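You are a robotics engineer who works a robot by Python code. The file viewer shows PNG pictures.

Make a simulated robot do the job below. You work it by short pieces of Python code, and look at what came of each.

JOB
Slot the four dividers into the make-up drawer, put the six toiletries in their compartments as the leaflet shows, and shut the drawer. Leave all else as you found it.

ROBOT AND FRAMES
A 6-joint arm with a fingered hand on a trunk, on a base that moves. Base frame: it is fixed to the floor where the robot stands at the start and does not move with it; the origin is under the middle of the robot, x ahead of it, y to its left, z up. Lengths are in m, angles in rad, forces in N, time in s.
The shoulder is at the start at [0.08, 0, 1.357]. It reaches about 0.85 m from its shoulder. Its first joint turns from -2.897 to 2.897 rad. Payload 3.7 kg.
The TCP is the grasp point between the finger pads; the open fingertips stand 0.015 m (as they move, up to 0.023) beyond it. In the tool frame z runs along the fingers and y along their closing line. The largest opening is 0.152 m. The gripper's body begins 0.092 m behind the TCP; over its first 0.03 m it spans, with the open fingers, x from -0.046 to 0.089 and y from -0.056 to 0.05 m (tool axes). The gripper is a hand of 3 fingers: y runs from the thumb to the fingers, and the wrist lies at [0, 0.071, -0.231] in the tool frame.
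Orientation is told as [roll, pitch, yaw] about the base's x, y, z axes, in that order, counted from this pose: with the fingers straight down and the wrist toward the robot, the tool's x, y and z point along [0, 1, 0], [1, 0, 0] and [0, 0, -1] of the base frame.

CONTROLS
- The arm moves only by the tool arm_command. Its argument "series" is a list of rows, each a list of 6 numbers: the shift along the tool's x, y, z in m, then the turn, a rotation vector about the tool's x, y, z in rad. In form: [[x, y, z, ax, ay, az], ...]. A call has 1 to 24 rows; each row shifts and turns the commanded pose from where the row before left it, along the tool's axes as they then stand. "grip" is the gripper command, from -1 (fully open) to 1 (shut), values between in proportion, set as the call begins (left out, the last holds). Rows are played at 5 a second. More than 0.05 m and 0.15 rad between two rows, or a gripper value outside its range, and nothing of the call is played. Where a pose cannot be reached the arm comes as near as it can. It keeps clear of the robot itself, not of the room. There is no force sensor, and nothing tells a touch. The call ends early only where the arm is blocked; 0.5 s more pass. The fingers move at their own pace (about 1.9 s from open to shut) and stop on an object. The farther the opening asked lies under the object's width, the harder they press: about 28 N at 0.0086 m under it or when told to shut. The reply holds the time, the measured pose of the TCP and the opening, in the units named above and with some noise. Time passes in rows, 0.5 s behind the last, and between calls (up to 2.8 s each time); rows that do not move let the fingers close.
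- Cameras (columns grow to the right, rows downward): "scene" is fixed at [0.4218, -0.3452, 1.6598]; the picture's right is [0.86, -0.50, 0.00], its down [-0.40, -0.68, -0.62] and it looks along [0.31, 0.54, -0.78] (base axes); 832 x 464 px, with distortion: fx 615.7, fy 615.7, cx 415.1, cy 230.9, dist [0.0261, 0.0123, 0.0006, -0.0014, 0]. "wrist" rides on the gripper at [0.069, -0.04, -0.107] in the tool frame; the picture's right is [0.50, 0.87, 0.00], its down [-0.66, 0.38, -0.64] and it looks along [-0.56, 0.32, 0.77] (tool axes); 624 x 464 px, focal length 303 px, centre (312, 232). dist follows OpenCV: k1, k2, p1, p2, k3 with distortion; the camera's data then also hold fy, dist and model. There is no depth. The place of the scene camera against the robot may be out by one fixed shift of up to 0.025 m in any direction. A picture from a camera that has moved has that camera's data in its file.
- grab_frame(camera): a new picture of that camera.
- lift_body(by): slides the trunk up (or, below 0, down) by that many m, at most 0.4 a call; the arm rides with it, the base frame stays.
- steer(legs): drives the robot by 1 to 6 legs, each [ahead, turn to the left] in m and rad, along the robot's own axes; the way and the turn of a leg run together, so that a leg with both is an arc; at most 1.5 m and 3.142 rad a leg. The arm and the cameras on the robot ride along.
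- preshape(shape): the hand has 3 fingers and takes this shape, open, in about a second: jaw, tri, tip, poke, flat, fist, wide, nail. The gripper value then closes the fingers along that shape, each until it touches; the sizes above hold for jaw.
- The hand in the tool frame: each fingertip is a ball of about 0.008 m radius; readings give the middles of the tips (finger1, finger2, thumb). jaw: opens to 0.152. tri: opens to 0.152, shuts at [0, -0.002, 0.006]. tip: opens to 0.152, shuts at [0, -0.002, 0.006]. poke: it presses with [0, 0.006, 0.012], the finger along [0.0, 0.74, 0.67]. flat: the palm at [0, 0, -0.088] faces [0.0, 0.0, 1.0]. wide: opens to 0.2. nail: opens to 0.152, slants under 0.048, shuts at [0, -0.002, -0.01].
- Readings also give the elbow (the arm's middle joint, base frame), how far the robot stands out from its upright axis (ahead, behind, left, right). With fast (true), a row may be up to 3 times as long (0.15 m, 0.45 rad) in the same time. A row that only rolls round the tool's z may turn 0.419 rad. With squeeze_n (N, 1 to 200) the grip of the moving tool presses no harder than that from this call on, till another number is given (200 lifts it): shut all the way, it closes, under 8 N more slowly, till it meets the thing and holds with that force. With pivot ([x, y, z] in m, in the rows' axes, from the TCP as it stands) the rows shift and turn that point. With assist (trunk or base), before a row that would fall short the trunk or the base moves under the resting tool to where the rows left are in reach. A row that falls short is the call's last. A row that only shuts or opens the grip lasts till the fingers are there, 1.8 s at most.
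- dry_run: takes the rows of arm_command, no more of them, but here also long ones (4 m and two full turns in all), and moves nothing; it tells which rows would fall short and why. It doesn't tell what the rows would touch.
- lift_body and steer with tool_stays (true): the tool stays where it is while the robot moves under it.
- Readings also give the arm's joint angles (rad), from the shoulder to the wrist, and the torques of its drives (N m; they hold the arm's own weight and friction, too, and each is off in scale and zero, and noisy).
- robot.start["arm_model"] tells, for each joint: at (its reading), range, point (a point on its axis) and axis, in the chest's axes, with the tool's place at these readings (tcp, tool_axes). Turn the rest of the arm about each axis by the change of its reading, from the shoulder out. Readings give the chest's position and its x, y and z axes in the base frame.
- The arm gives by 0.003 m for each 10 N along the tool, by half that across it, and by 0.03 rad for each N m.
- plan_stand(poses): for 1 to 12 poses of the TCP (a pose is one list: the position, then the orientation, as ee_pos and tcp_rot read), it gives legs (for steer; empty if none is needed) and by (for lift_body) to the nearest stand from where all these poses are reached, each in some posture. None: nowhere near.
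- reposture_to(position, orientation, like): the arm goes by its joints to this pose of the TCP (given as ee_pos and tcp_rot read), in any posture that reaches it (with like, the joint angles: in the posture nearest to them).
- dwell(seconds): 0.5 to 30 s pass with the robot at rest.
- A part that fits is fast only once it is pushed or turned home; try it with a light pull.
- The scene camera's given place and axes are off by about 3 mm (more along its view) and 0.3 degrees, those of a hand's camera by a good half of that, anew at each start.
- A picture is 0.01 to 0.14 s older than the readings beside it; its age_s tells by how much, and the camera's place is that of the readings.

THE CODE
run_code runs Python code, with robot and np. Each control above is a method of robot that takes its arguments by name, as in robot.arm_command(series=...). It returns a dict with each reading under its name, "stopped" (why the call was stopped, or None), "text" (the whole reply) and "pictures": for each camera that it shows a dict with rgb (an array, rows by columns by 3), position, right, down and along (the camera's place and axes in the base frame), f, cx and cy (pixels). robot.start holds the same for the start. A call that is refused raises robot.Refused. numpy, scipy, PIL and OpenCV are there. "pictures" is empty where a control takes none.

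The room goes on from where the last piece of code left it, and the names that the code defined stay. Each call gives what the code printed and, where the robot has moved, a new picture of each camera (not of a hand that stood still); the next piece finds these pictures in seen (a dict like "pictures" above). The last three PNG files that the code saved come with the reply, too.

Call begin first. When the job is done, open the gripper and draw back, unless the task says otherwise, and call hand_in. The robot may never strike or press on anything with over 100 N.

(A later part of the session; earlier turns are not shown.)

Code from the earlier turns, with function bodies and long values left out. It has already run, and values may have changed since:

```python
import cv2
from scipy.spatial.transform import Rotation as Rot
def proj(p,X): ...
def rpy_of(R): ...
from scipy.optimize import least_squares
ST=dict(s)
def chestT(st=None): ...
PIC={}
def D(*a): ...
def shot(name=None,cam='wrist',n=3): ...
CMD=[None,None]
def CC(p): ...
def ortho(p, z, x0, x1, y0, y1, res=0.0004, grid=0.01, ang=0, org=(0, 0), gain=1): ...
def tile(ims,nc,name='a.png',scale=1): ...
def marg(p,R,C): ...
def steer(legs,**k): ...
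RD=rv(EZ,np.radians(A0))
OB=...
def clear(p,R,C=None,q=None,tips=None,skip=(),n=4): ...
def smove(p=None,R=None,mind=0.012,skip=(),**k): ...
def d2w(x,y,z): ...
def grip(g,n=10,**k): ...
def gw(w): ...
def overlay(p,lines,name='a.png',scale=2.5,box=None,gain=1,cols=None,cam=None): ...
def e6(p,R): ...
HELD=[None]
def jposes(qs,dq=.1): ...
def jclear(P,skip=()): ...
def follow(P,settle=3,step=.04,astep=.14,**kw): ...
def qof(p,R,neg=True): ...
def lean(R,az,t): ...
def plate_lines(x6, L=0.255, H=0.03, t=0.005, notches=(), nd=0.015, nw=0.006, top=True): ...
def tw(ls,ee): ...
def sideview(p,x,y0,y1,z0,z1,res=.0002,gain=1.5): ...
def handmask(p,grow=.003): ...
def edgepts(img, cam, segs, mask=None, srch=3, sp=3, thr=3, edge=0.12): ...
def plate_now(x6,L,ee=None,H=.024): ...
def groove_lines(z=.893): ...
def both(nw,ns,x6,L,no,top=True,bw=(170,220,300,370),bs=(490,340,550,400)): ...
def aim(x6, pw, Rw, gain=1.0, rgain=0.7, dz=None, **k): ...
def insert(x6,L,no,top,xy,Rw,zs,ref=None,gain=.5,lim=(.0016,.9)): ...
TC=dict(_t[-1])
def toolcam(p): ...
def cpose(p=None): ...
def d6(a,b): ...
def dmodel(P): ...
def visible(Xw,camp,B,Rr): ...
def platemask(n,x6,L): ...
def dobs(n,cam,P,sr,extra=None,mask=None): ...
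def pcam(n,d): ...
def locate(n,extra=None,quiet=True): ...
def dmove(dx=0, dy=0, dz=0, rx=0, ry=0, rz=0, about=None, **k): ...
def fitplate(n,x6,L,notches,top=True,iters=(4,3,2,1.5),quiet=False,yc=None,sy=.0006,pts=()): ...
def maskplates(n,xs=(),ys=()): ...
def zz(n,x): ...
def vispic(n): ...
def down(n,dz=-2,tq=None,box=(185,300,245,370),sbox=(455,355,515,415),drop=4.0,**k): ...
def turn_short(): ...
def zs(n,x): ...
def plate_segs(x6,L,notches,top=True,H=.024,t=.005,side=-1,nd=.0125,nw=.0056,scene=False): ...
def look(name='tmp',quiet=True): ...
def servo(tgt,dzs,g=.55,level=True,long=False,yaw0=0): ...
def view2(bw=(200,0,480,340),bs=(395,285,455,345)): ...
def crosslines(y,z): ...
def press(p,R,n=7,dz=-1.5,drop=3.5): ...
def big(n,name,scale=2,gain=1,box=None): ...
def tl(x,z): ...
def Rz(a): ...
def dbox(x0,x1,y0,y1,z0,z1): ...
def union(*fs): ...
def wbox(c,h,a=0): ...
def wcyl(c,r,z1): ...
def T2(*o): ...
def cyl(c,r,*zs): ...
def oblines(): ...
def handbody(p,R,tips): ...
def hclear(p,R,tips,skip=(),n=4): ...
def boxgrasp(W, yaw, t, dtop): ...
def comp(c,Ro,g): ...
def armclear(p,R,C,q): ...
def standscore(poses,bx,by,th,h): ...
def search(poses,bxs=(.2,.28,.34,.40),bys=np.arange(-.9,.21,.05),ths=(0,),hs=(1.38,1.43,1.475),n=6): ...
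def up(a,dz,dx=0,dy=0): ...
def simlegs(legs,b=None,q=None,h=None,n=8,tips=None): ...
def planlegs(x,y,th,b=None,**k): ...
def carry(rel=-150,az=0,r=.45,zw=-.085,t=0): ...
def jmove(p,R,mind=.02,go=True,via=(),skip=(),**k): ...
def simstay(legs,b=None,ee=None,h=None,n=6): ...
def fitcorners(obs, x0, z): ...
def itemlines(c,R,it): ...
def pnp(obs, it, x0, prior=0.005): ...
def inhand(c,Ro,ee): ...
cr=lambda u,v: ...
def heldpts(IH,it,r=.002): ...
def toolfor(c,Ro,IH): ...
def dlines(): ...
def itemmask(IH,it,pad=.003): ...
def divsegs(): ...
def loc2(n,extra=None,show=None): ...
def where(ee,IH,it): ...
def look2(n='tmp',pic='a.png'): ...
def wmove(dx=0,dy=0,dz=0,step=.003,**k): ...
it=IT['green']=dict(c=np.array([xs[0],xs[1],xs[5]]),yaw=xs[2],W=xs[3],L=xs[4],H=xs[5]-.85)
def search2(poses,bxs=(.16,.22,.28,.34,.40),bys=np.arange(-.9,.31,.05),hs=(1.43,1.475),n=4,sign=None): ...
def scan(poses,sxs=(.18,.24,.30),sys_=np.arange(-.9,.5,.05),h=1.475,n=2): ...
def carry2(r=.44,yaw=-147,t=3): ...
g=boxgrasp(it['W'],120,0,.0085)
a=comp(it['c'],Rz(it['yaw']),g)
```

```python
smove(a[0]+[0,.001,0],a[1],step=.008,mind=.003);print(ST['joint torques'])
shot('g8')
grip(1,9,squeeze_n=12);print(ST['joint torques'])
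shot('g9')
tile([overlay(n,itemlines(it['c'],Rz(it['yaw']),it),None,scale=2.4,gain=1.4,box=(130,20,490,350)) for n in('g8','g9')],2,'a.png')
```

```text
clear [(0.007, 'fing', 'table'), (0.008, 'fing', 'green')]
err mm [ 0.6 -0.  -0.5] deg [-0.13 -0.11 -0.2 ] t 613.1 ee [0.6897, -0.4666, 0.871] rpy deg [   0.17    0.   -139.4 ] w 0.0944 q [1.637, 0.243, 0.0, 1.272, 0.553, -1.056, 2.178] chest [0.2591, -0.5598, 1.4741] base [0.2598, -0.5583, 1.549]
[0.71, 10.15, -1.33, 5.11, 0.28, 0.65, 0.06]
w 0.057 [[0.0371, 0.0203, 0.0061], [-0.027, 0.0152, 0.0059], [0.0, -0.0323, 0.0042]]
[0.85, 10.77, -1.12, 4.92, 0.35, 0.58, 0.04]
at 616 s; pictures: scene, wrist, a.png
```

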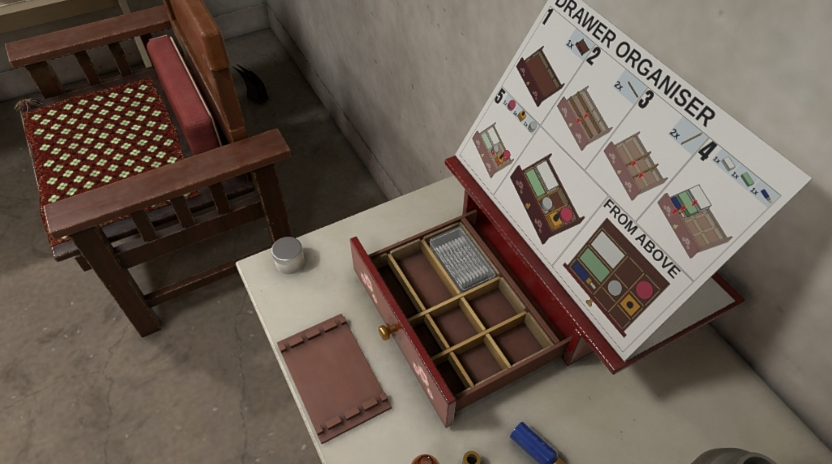

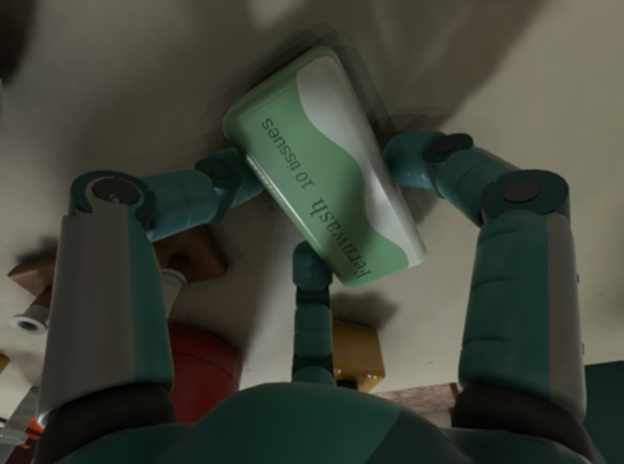

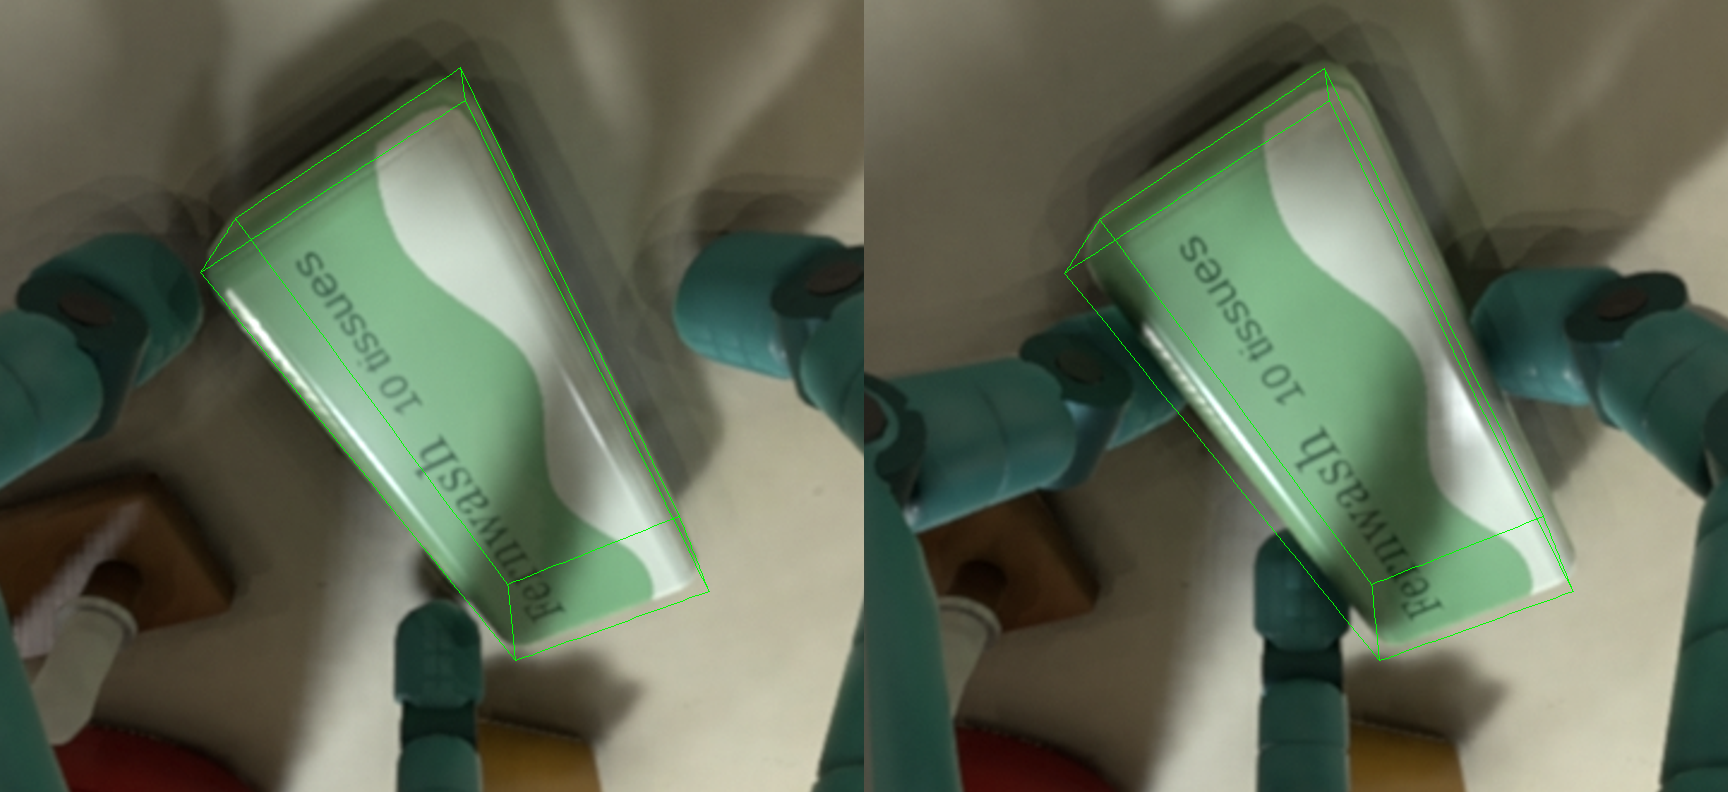

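```python
OB.pop('green')
smove(CMD[0]+[0,0,.04],step=.008,mind=.003);print(ST['joint torques'],ST['fingertips'])
shot('g10')
def feat(n,s=1.0):
    im=PIC[n]['rgb'].astype(np.float32)+8;l=np.log(im);f=np.dstack([(l[...,1]-l[...,0])*2,l[...,1]-cv2.GaussianBlur(l[...,1],(0,0),4)])
    return cv2.GaussianBlur(f,(0,0),s)
def samp(F,uv): return cv2.remap(F,uv[:,0].astype(np.float32).reshape(-1,1),uv[:,1].astype(np.float32).reshape(-1,1),cv2.INTER_LINEAR).reshape(len(uv),-1)
from scipy.ndimage import map_coordinates
def samp(F,uv): return np.stack([map_coordinates(F[...,i],[uv[:,1],uv[:,0]],order=1,mode='nearest') for i in range(F.shape[2])],1)
def track(n0,x0,n1,x1,it,inset=.004):
    G=np.array([[x,y,0] for x in np.arange(-it['W']/2+inset,it['W']/2-inset,.0008) for y in np.arange(-it['L']/2+inset,it['L']/2-inset,.0008)])
    P=lambda d:(x1[0]+d[:3],Rot.from_rotvec(d[3:]).as_matrix()@x1[1]);d=np.zeros(6)
    for s in(5,3,1.5,.8):
        A=samp(feat(n0,s),proj(TC,x0[0]+G@x0[1].T));F=feat(n1,s)
        def f(d):
            c,R=P(d);return np.r_[(samp(F,proj(TC,c+G@R.T))-A).ravel(),d[:3]/.02,d[3:]/.3]
        r=least_squares(f,d,x_scale=[1e-3]*3+[1e-2]*3,diff_step=None,loss='soft_l1',f_scale=.1);d=r.x
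    print('track shift mm',(d[:3]*1000).round(1),'turn',np.degrees(d[3:]).round(1),'rms %.3f'%np.sqrt(np.mean(r.fun**2)));return P(d)
x0=inhand(it['c']+[0,.0003,0],Rz(it['yaw']),PIC['g8']['ee'])
IH=track('g8',x0,'g10',(x0[0]+[.003,.0015,0],x0[1]),it)
tile([overlay('g8',itemlines(*x0,it),None,scale=2.4,gain=1.4,box=(130,20,490,350),cam=TC),overlay('g10',itemlines(*IH,it),None,scale=2.4,gain=1.4,box=(130,20,490,350),cam=TC)],2,'a.png')
```

```text
clear [(0.007, 'fing', 'table'), (0.028, 'cam', 'leaflet2')]
err mm [-0.1 -0.5 -1.1] deg [-0.04 -0.04 -0.2 ] t 618.0 ee [0.689, -0.4671, 0.9104] rpy deg [   0.06    0.   -139.4 ] w 0.057 q [1.641, 0.227, 0.0, 1.447, 0.517, -1.194, 2.265] chest [0.2593, -0.5582, 1.4748] base [0.2598, -0.5583, 1.549]
[1.23, 11.14, -1.24, 5.13, 0.29, 0.69, 0.01] [[0.0371, 0.0203, 0.0061], [-0.0268, 0.0147, 0.0051], [0.0, -0.0323, 0.0042]]
track shift mm [ 1.6 -1.6 -2.6] turn [6.2 3.8 2.8] rms 0.065
at 618 s; pictures: scene, wrist, a.png
```

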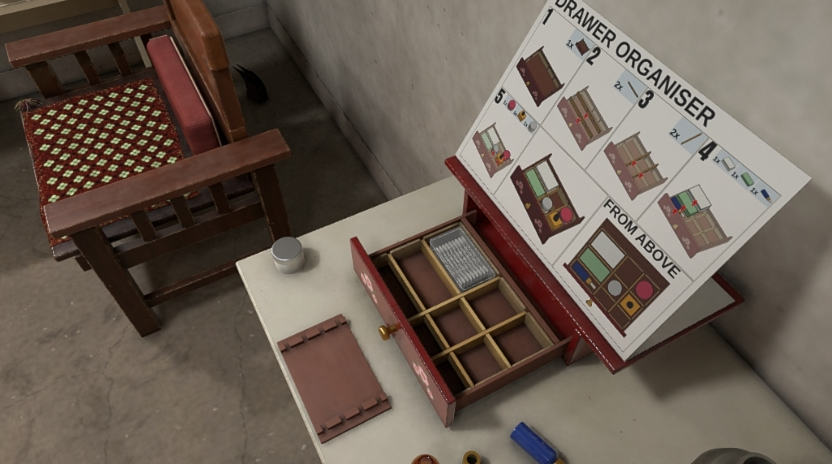

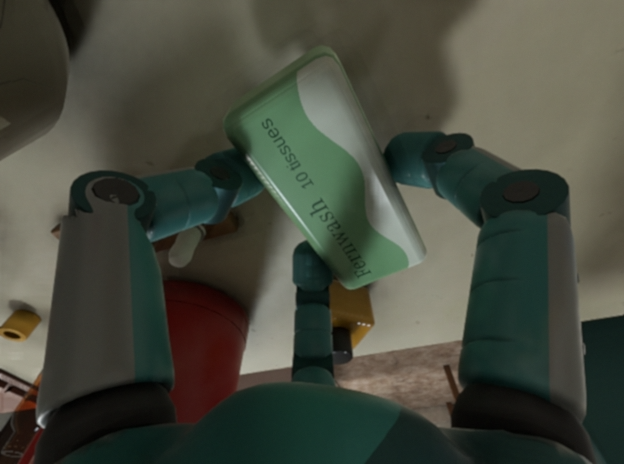

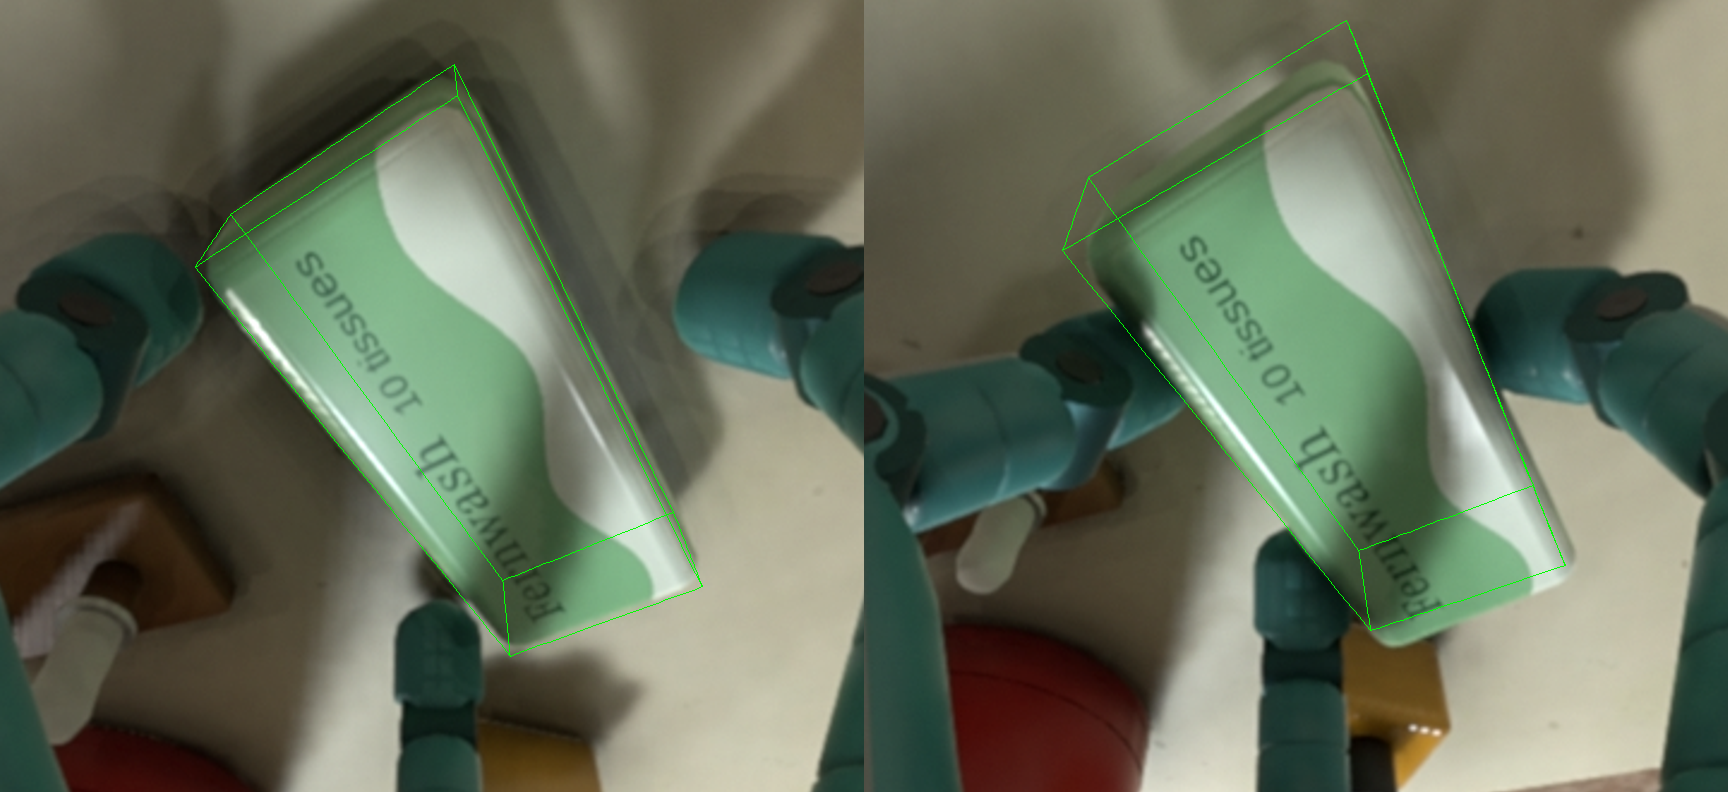

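```python
def track(n0,x0,n1,x1,it,inset=.006,dof=(0,1,5),ss=(1.5,.8)):
    G=np.array([[x,y,0] for x in np.arange(-it['W']/2+inset,it['W']/2-inset,.0008) for y in np.arange(-it['L']/2+inset,it['L']/2-inset,.0008)])
    def P(e):
        d=np.zeros(6);d[list(dof)]=e;return x1[0]+d[:3]*.001,Rot.from_rotvec(np.radians(d[3:])).as_matrix()@x1[1]
    e=np.zeros(len(dof))
    for s in ss:
        A=samp(feat(n0,s),proj(TC,x0[0]+G@x0[1].T));F=feat(n1,s)
        def f(e):
            c,R=P(e);return (samp(F,proj(TC,c+G@R.T))-A).ravel()
        r=least_squares(f,e,loss='soft_l1',f_scale=.05);e=r.x
    print('track',e.round(2),'rms %.3f'%np.sqrt(np.mean(r.fun**2)));return P(e)
x0=(x0[0]+[0,.0008,0],x0[1])
IH=track('g8',x0,'g10',(x0[0]+[.003,.0012,0],x0[1]),it,ss=(2.5,1.5,.8))
track('g8',x0,'g10',IH,it,dof=range(6),ss=(.8,))
tile([overlay('g8',itemlines(*x0,it),None,scale=2.4,gain=1.4,box=(130,20,490,350),cam=TC),overlay('g10',itemlines(*IH,it),None,scale=2.4,gain=1.4,box=(130,20,490,350),cam=TC)],2,'a.png')
```

```text
track [0.17 0.55 0.54] rms 0.065
track [ 0.42 -0.48 -0.83  1.93 -2.35  0.21] rms 0.063
at 618 s; pictures: a.png
```

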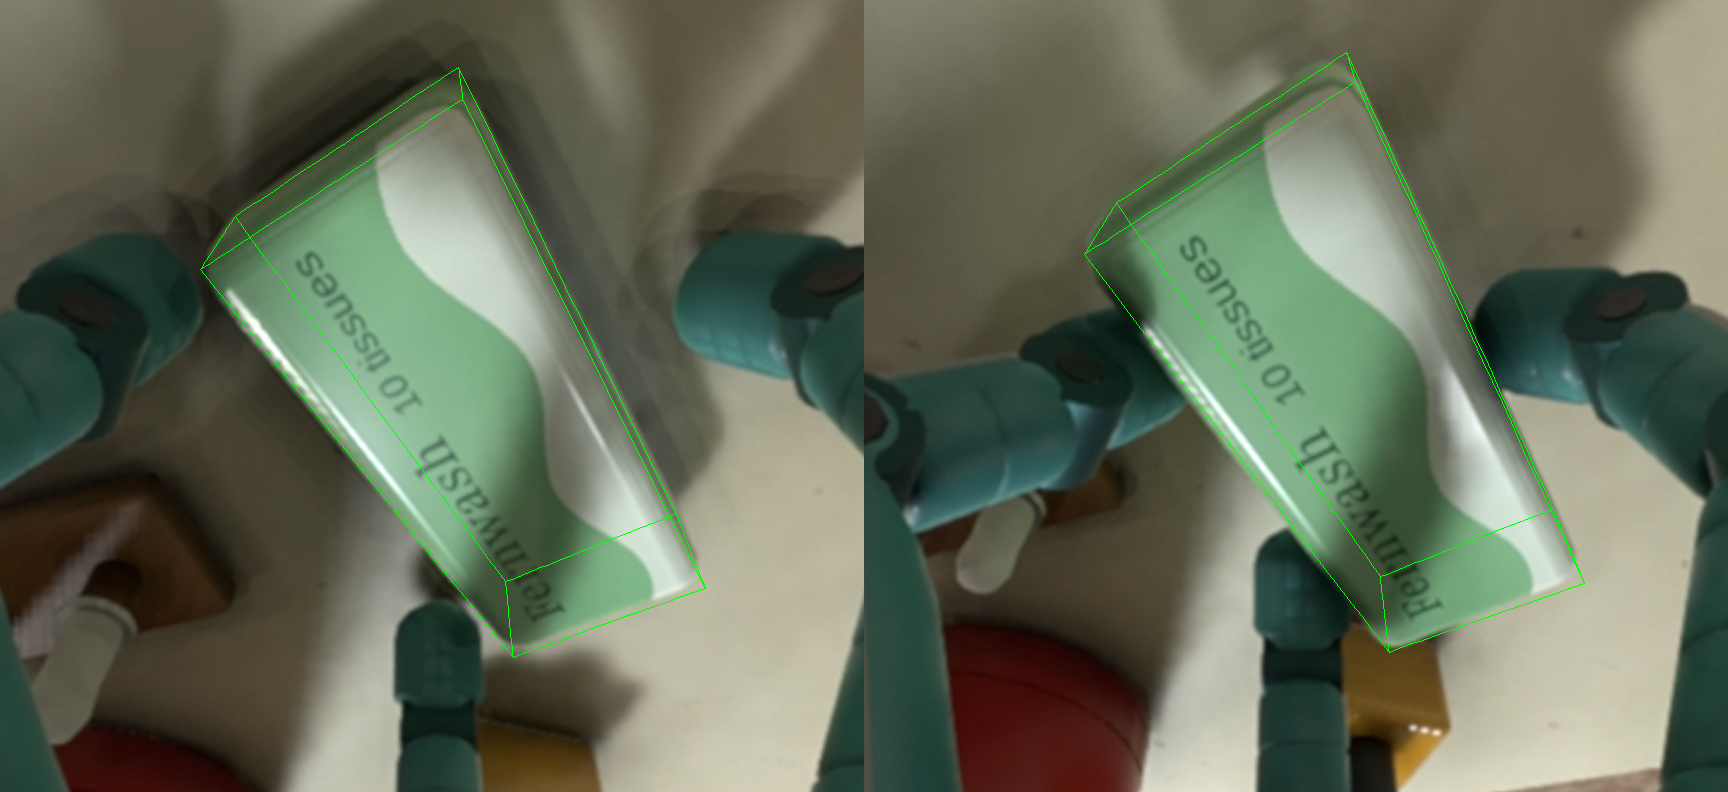

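```python
HELD[0]=heldpts(IH,it)
b=toolfor(d2w(-.018,.066,.9095),RD@Rz(180),IH);print(b[0],np.degrees(rpy_of(b[1])),hclear(*b,ST['fingertips']))
for bx in(.27,.30): print(bx,[(round(float(by),2),round(float(standscore([b,up(b,.06)],bx,by,88,1.475)[1]),2)) for by in np.arange(-.35,-.1,.03)])
jmove(*carry2(r=.45),via=[up(a,.13),(np.array([.715,-.49,1.12]),lean(D(0,0,217),0,2))],step=.03,mind=.02)
print(simlegs([[0,-.08],[.34,0]],n=20))
```

```text
[0.6936 0.1073 0.9065] [  0.1719  -0.0016 -61.562 ] [(2.0, 'fing', 'swab'), (3.0, 'fing', 'div'), (21.2, 'fing', 'front'), (21.5, 'fing', 'drawer')]
0.27 [(-0.35, -9.0), (-0.32, -9.0), (-0.29, -9.0), (-0.26, -9.0), (-0.23, 0.09), (-0.2, 0.18), (-0.17, 0.22), (-0.14, 0.17), (-0.11, 0.11)]
0.3 [(-0.35, -9.0), (-0.32, -9.0), (-0.29, 0.08), (-0.26, 0.2), (-0.23, 0.3), (-0.2, 0.24), (-0.17, 0.18), (-0.14, 0.12), (-0.11, 0.07)]
q [ 1.55  0.67  0.    1.68  0.36 -1.68  2.72] clear [(0.041, 'fing', 'steel'), (0.056, 'fing', 'brush'), (0.06, 'palm', 'steel')] max tilt 3
err mm [-1.9  1.3  1.2] deg [0.14 0.15 0.52] t 622.1 ee [0.7806, -0.4384, 1.1639] rpy deg [   1.43    2.46 -146.45] w 0.0569 q [1.545, 0.674, 0.0, 1.686, 0.363, -1.688, 2.723] chest [0.2591, -0.5584, 1.4748] base [0.2598, -0.5583, 1.549]
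([(0.05, 'upper', 'flask'), (0.055, 'fore', 'flask'), (0.059, 'column', 'table'), (0.063, 'held', 'leaflet')], array([ 0.2937, -0.2202,  1.469 ]))
at 622 s; pictures: scene, wrist
```

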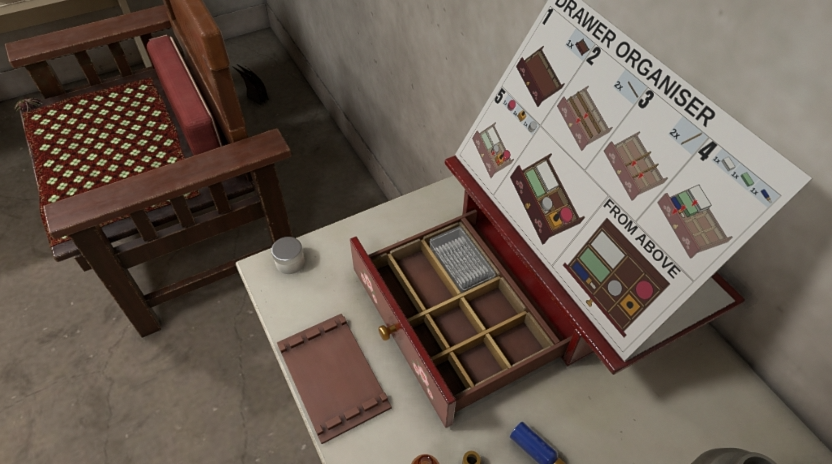

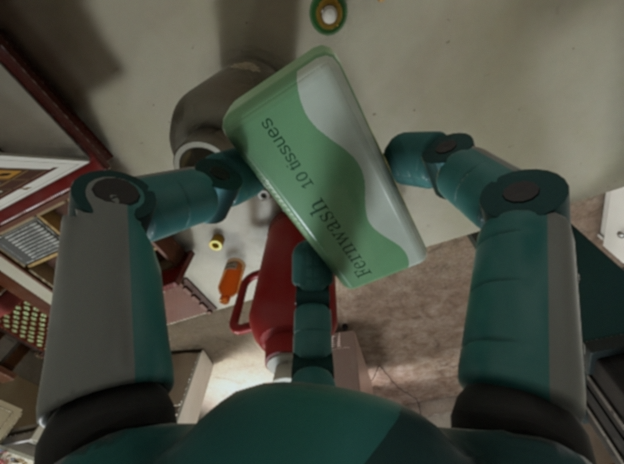

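```python
steer([[0,-.08],[.345,0]])
via=[(np.array([.76,.03,1.13]),lean(D(0,0,245),20,5)),(np.array([.715,.10,1.03]),lean(D(0,0,280),20,4))]
print([round(float(marg(*v,chestT())),2) for v in via+[up(b,.06),b]])
P=jmove(*up(b,.05),via=via,go=False)
```

```text
t 625.6 ee [0.8246, -0.1429, 1.1632] rpy deg [   1.55    2.52 -151.43] w 0.0565 q [1.545, 0.674, 0.0, 1.688, 0.36, -1.688, 2.726] chest [0.294, -0.2229, 1.473] base [0.2901, -0.2236, 1.468]
base [ 0.294  -0.2229] 84.19762058564235
[0.28, 0.31, 0.28, 0.34]
q [ 1.05  0.52  0.    1.15  0.7  -1.7   1.57] clear [(0.035, 'fing', 'front'), (0.038, 'held', 'drawer'), (0.043, 'held', 'swab')] max tilt 5
at 626 s; pictures: scene, wrist
```

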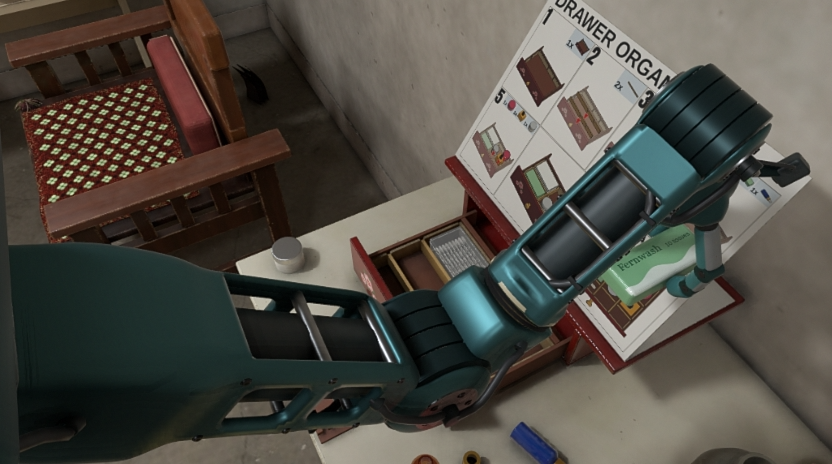

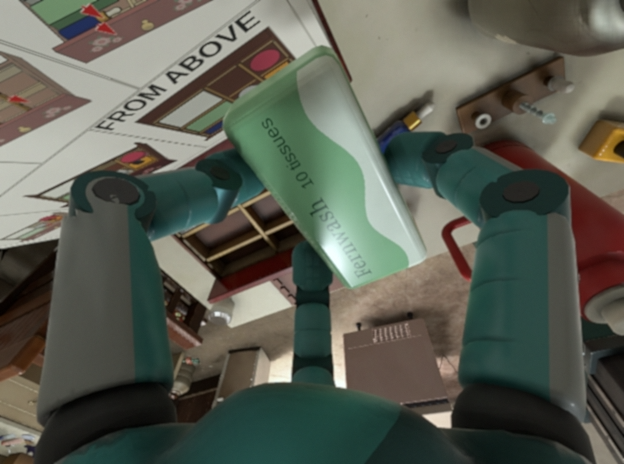

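```python
jmove(*up(b,.04),via=via,step=.03,mind=.015)
m=look2()
```

```text
q [ 1.05  0.52  0.    1.11  0.7  -1.67  1.55] clear [(0.029, 'held', 'drawer'), (0.033, 'fing', 'front'), (0.034, 'held', 'swab')] max tilt 5
err mm [-0.2  0.4 -1.8] deg [ 0.18  0.03 -0.03] t 630.1 ee [0.6934, 0.1077, 0.9447] rpy deg [  0.23   0.17 -61.59] w 0.0562 q [1.058, 0.522, 0.0, 1.107, 0.702, -1.667, 1.543] chest [0.295, -0.2207, 1.4747] base [0.2901, -0.2236, 1.468]
  loc n 97 rms 0.79 vis-cmd [-0.55 -1.74 -2.    0.12  0.05 -0.01]
  bottom mid [-18.5  64.3 923.5] turn [  0.1  -0.2 180. ] tq [1.1, 14.34, -1.14, 5.24, 0.48, 0.08, 0.1]
at 630 s; pictures: scene, wrist, a.png
```

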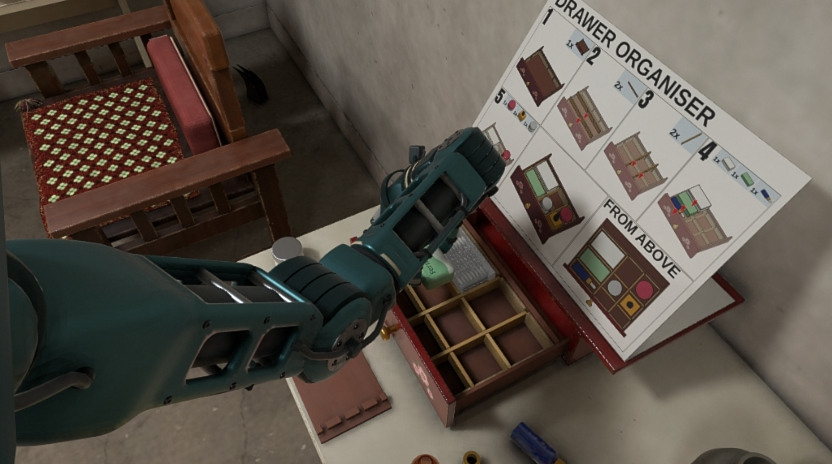

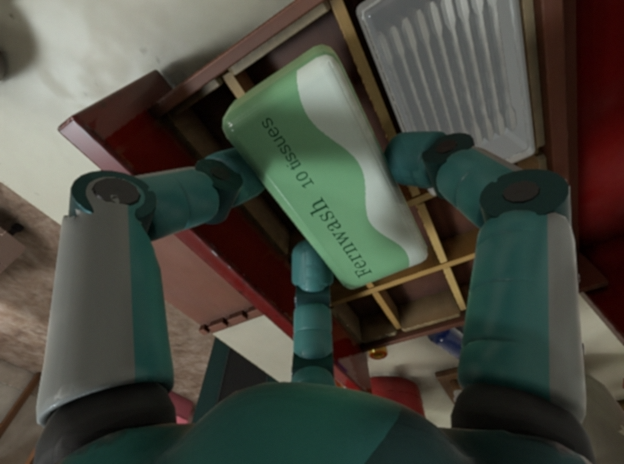

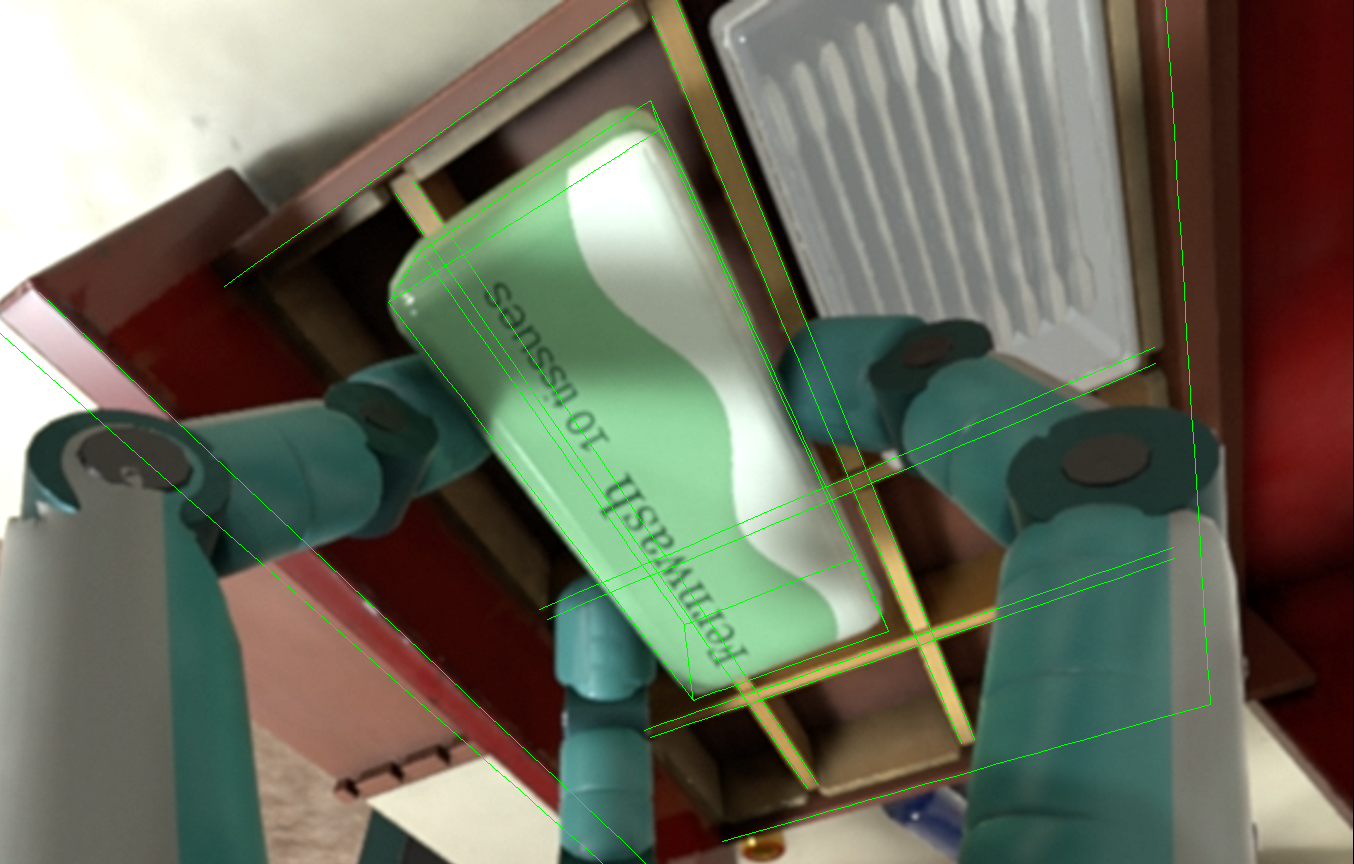

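```python
wmove(.3,1.5,-28,step=.008);m=look2(pic=None)
wmove(np.clip(-18.2-m[0],-2,2),np.clip(65.9-m[1],-2,2),888-m[2]);m=look2();print(hclear(*PIC['tmp']['ee'],ST['fingertips']))
```

```text
loc n 90 rms 0.62 vis-cmd [-1.65 -1.71  1.42  0.07 -0.01 -0.06]
  bottom mid [-19.3  65.7 898.9] turn [ -0.   -0.1 179.9] tq [1.02, 13.95, -1.17, 4.98, 0.47, -0.03, 0.05]
  loc n 105 rms 0.76 vis-cmd [-1.71 -3.61  0.36  0.12  0.07 -0.1 ]
  bottom mid [-18.2  64.  886.9] turn [  0.1  -0.2 179.9] tq [1.19, 14.04, -1.2, 4.78, 0.47, -0.03, 0.03]
[(3.0, 'fing', 'swab'), (4.4, 'fing', 'div'), (21.5, 'fing', 'front'), (24.7, 'fing', 'drawer')]
at 634 s; pictures: scene, wrist, a.png
```

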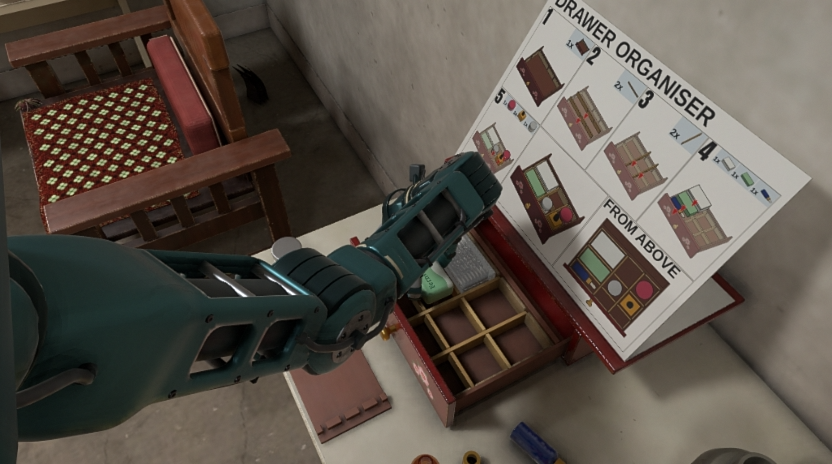

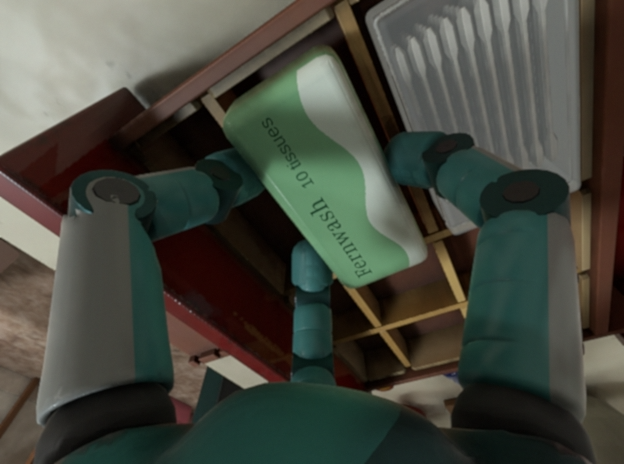

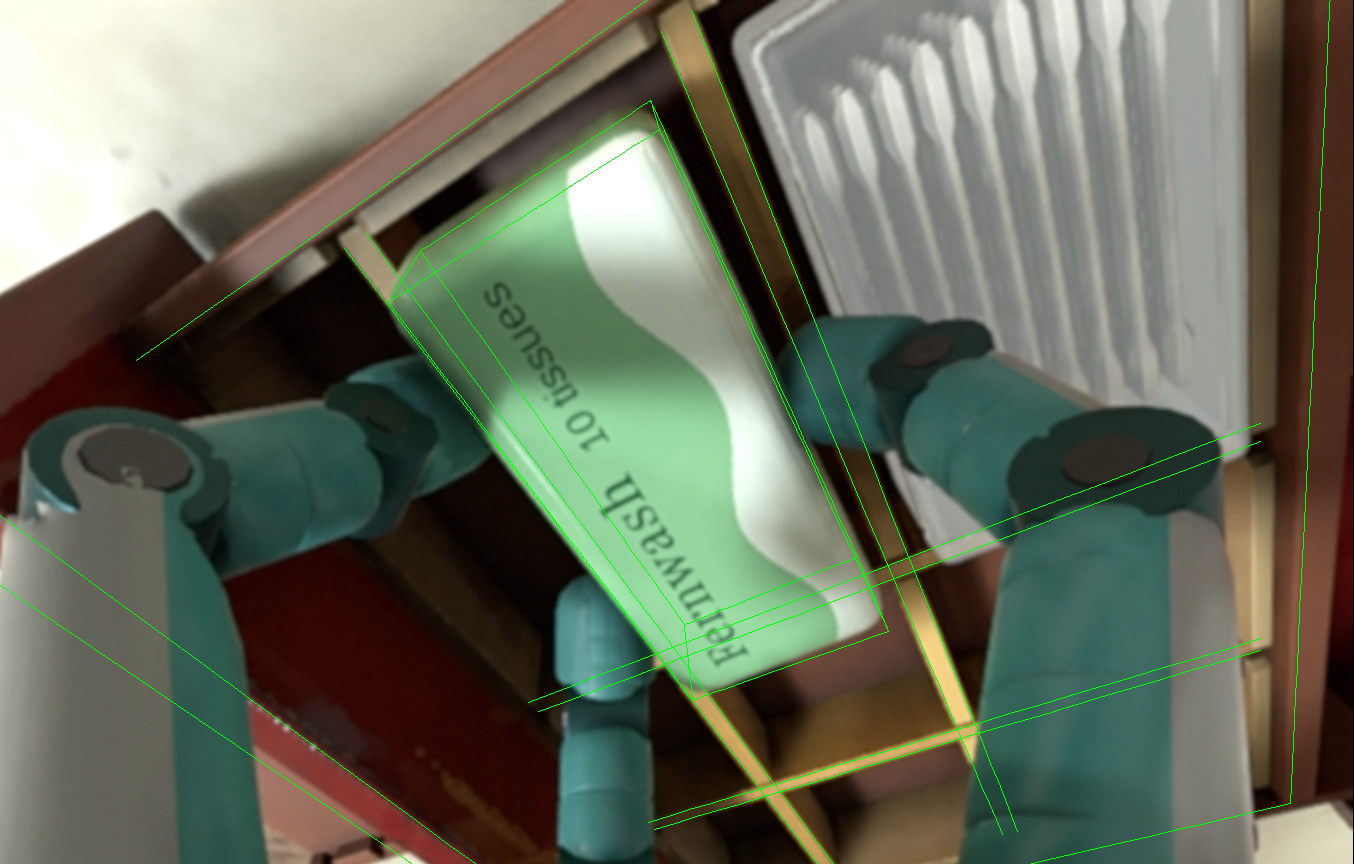

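```python
wmove(-.8,1.3,-.8);print(ST['joint torques'])
grip(gw(.071),6);HELD[0]=None
wmove(0,0,20,step=.006);wmove(0,0,40,step=.015)
shot('g11');loc2('g11')
overlay(vispic('g11'),itemlines(d2w(-.018,.066,.8895),RD,it),'a.png',scale=2.2,gain=1.4);
```

```text
[0.96, 14.05, -0.99, 4.39, 0.47, -0.05, 0.04]
w 0.0716 [[0.0381, 0.0212, 0.0059], [-0.038, 0.022, 0.007], [-0.0009, -0.0431, 0.006]]
  loc n 229 rms 0.68 vis-cmd [-2.67 -3.01 -0.23  0.04  0.01 -0.08]
at 640 s; pictures: scene, wrist, a.png
```

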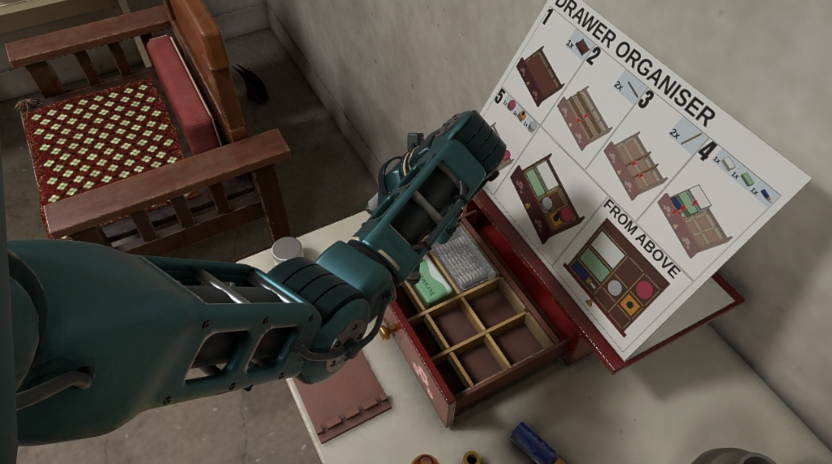

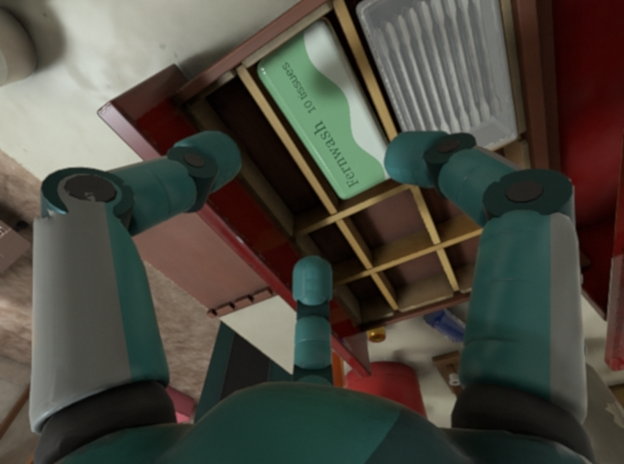

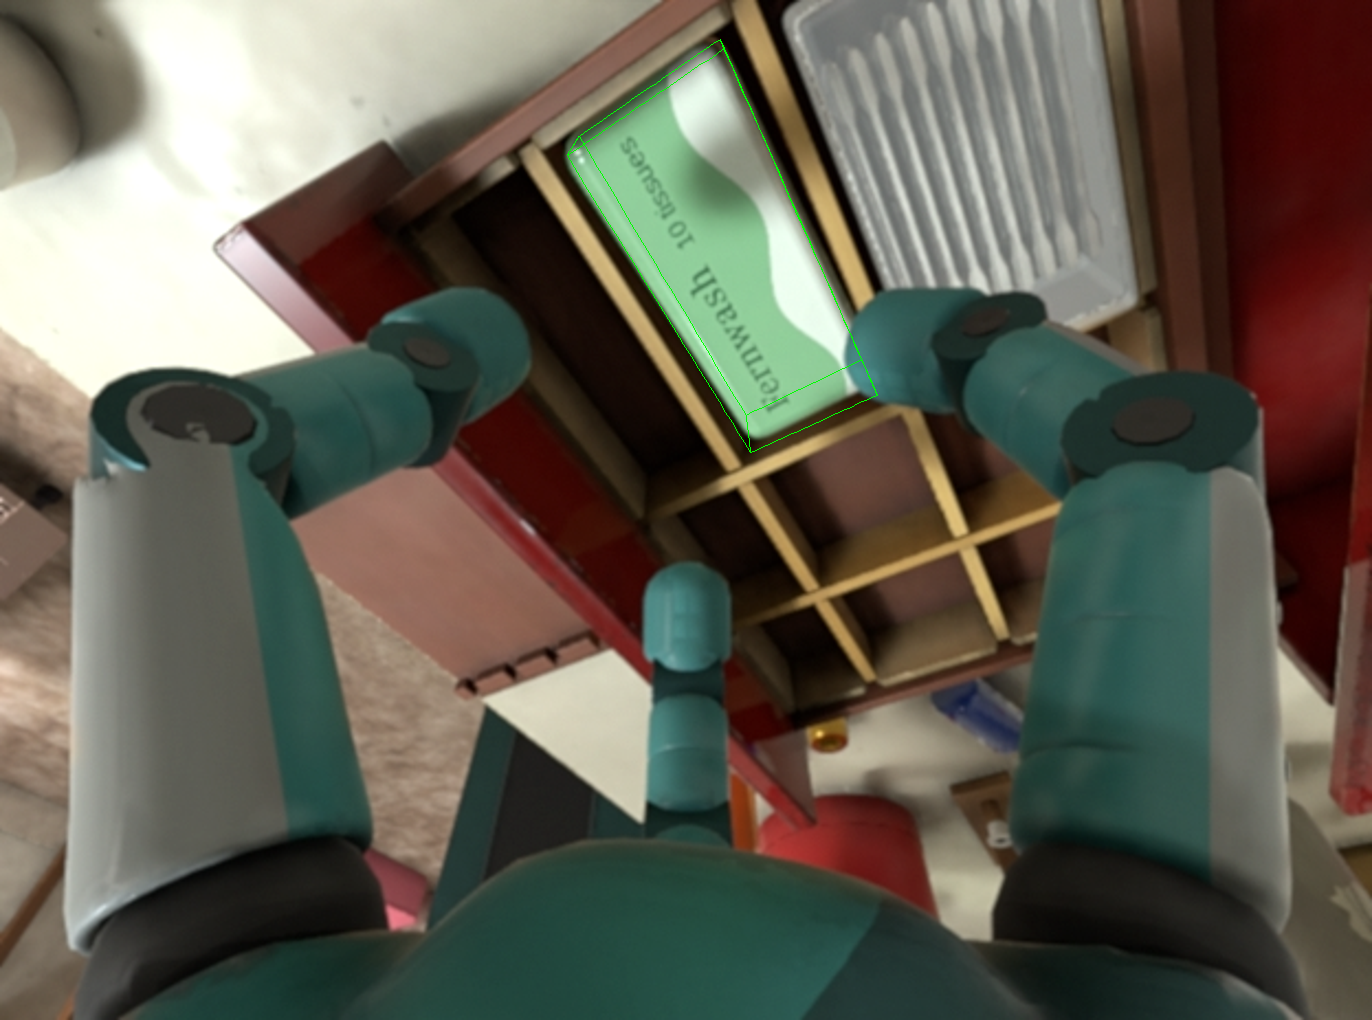

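```python
OB['green']=dbox(-40.5,4.5,14,118,865,889.5)
tile([ortho(n,.863,.665,.775,-.275,-.125,res=.00025,grid=.01,gain=1.4) for n in('t0','b0','b1','s0','v1','v2')],3,'a.png',1)
```

```text
at 640 s; pictures: a.png
```

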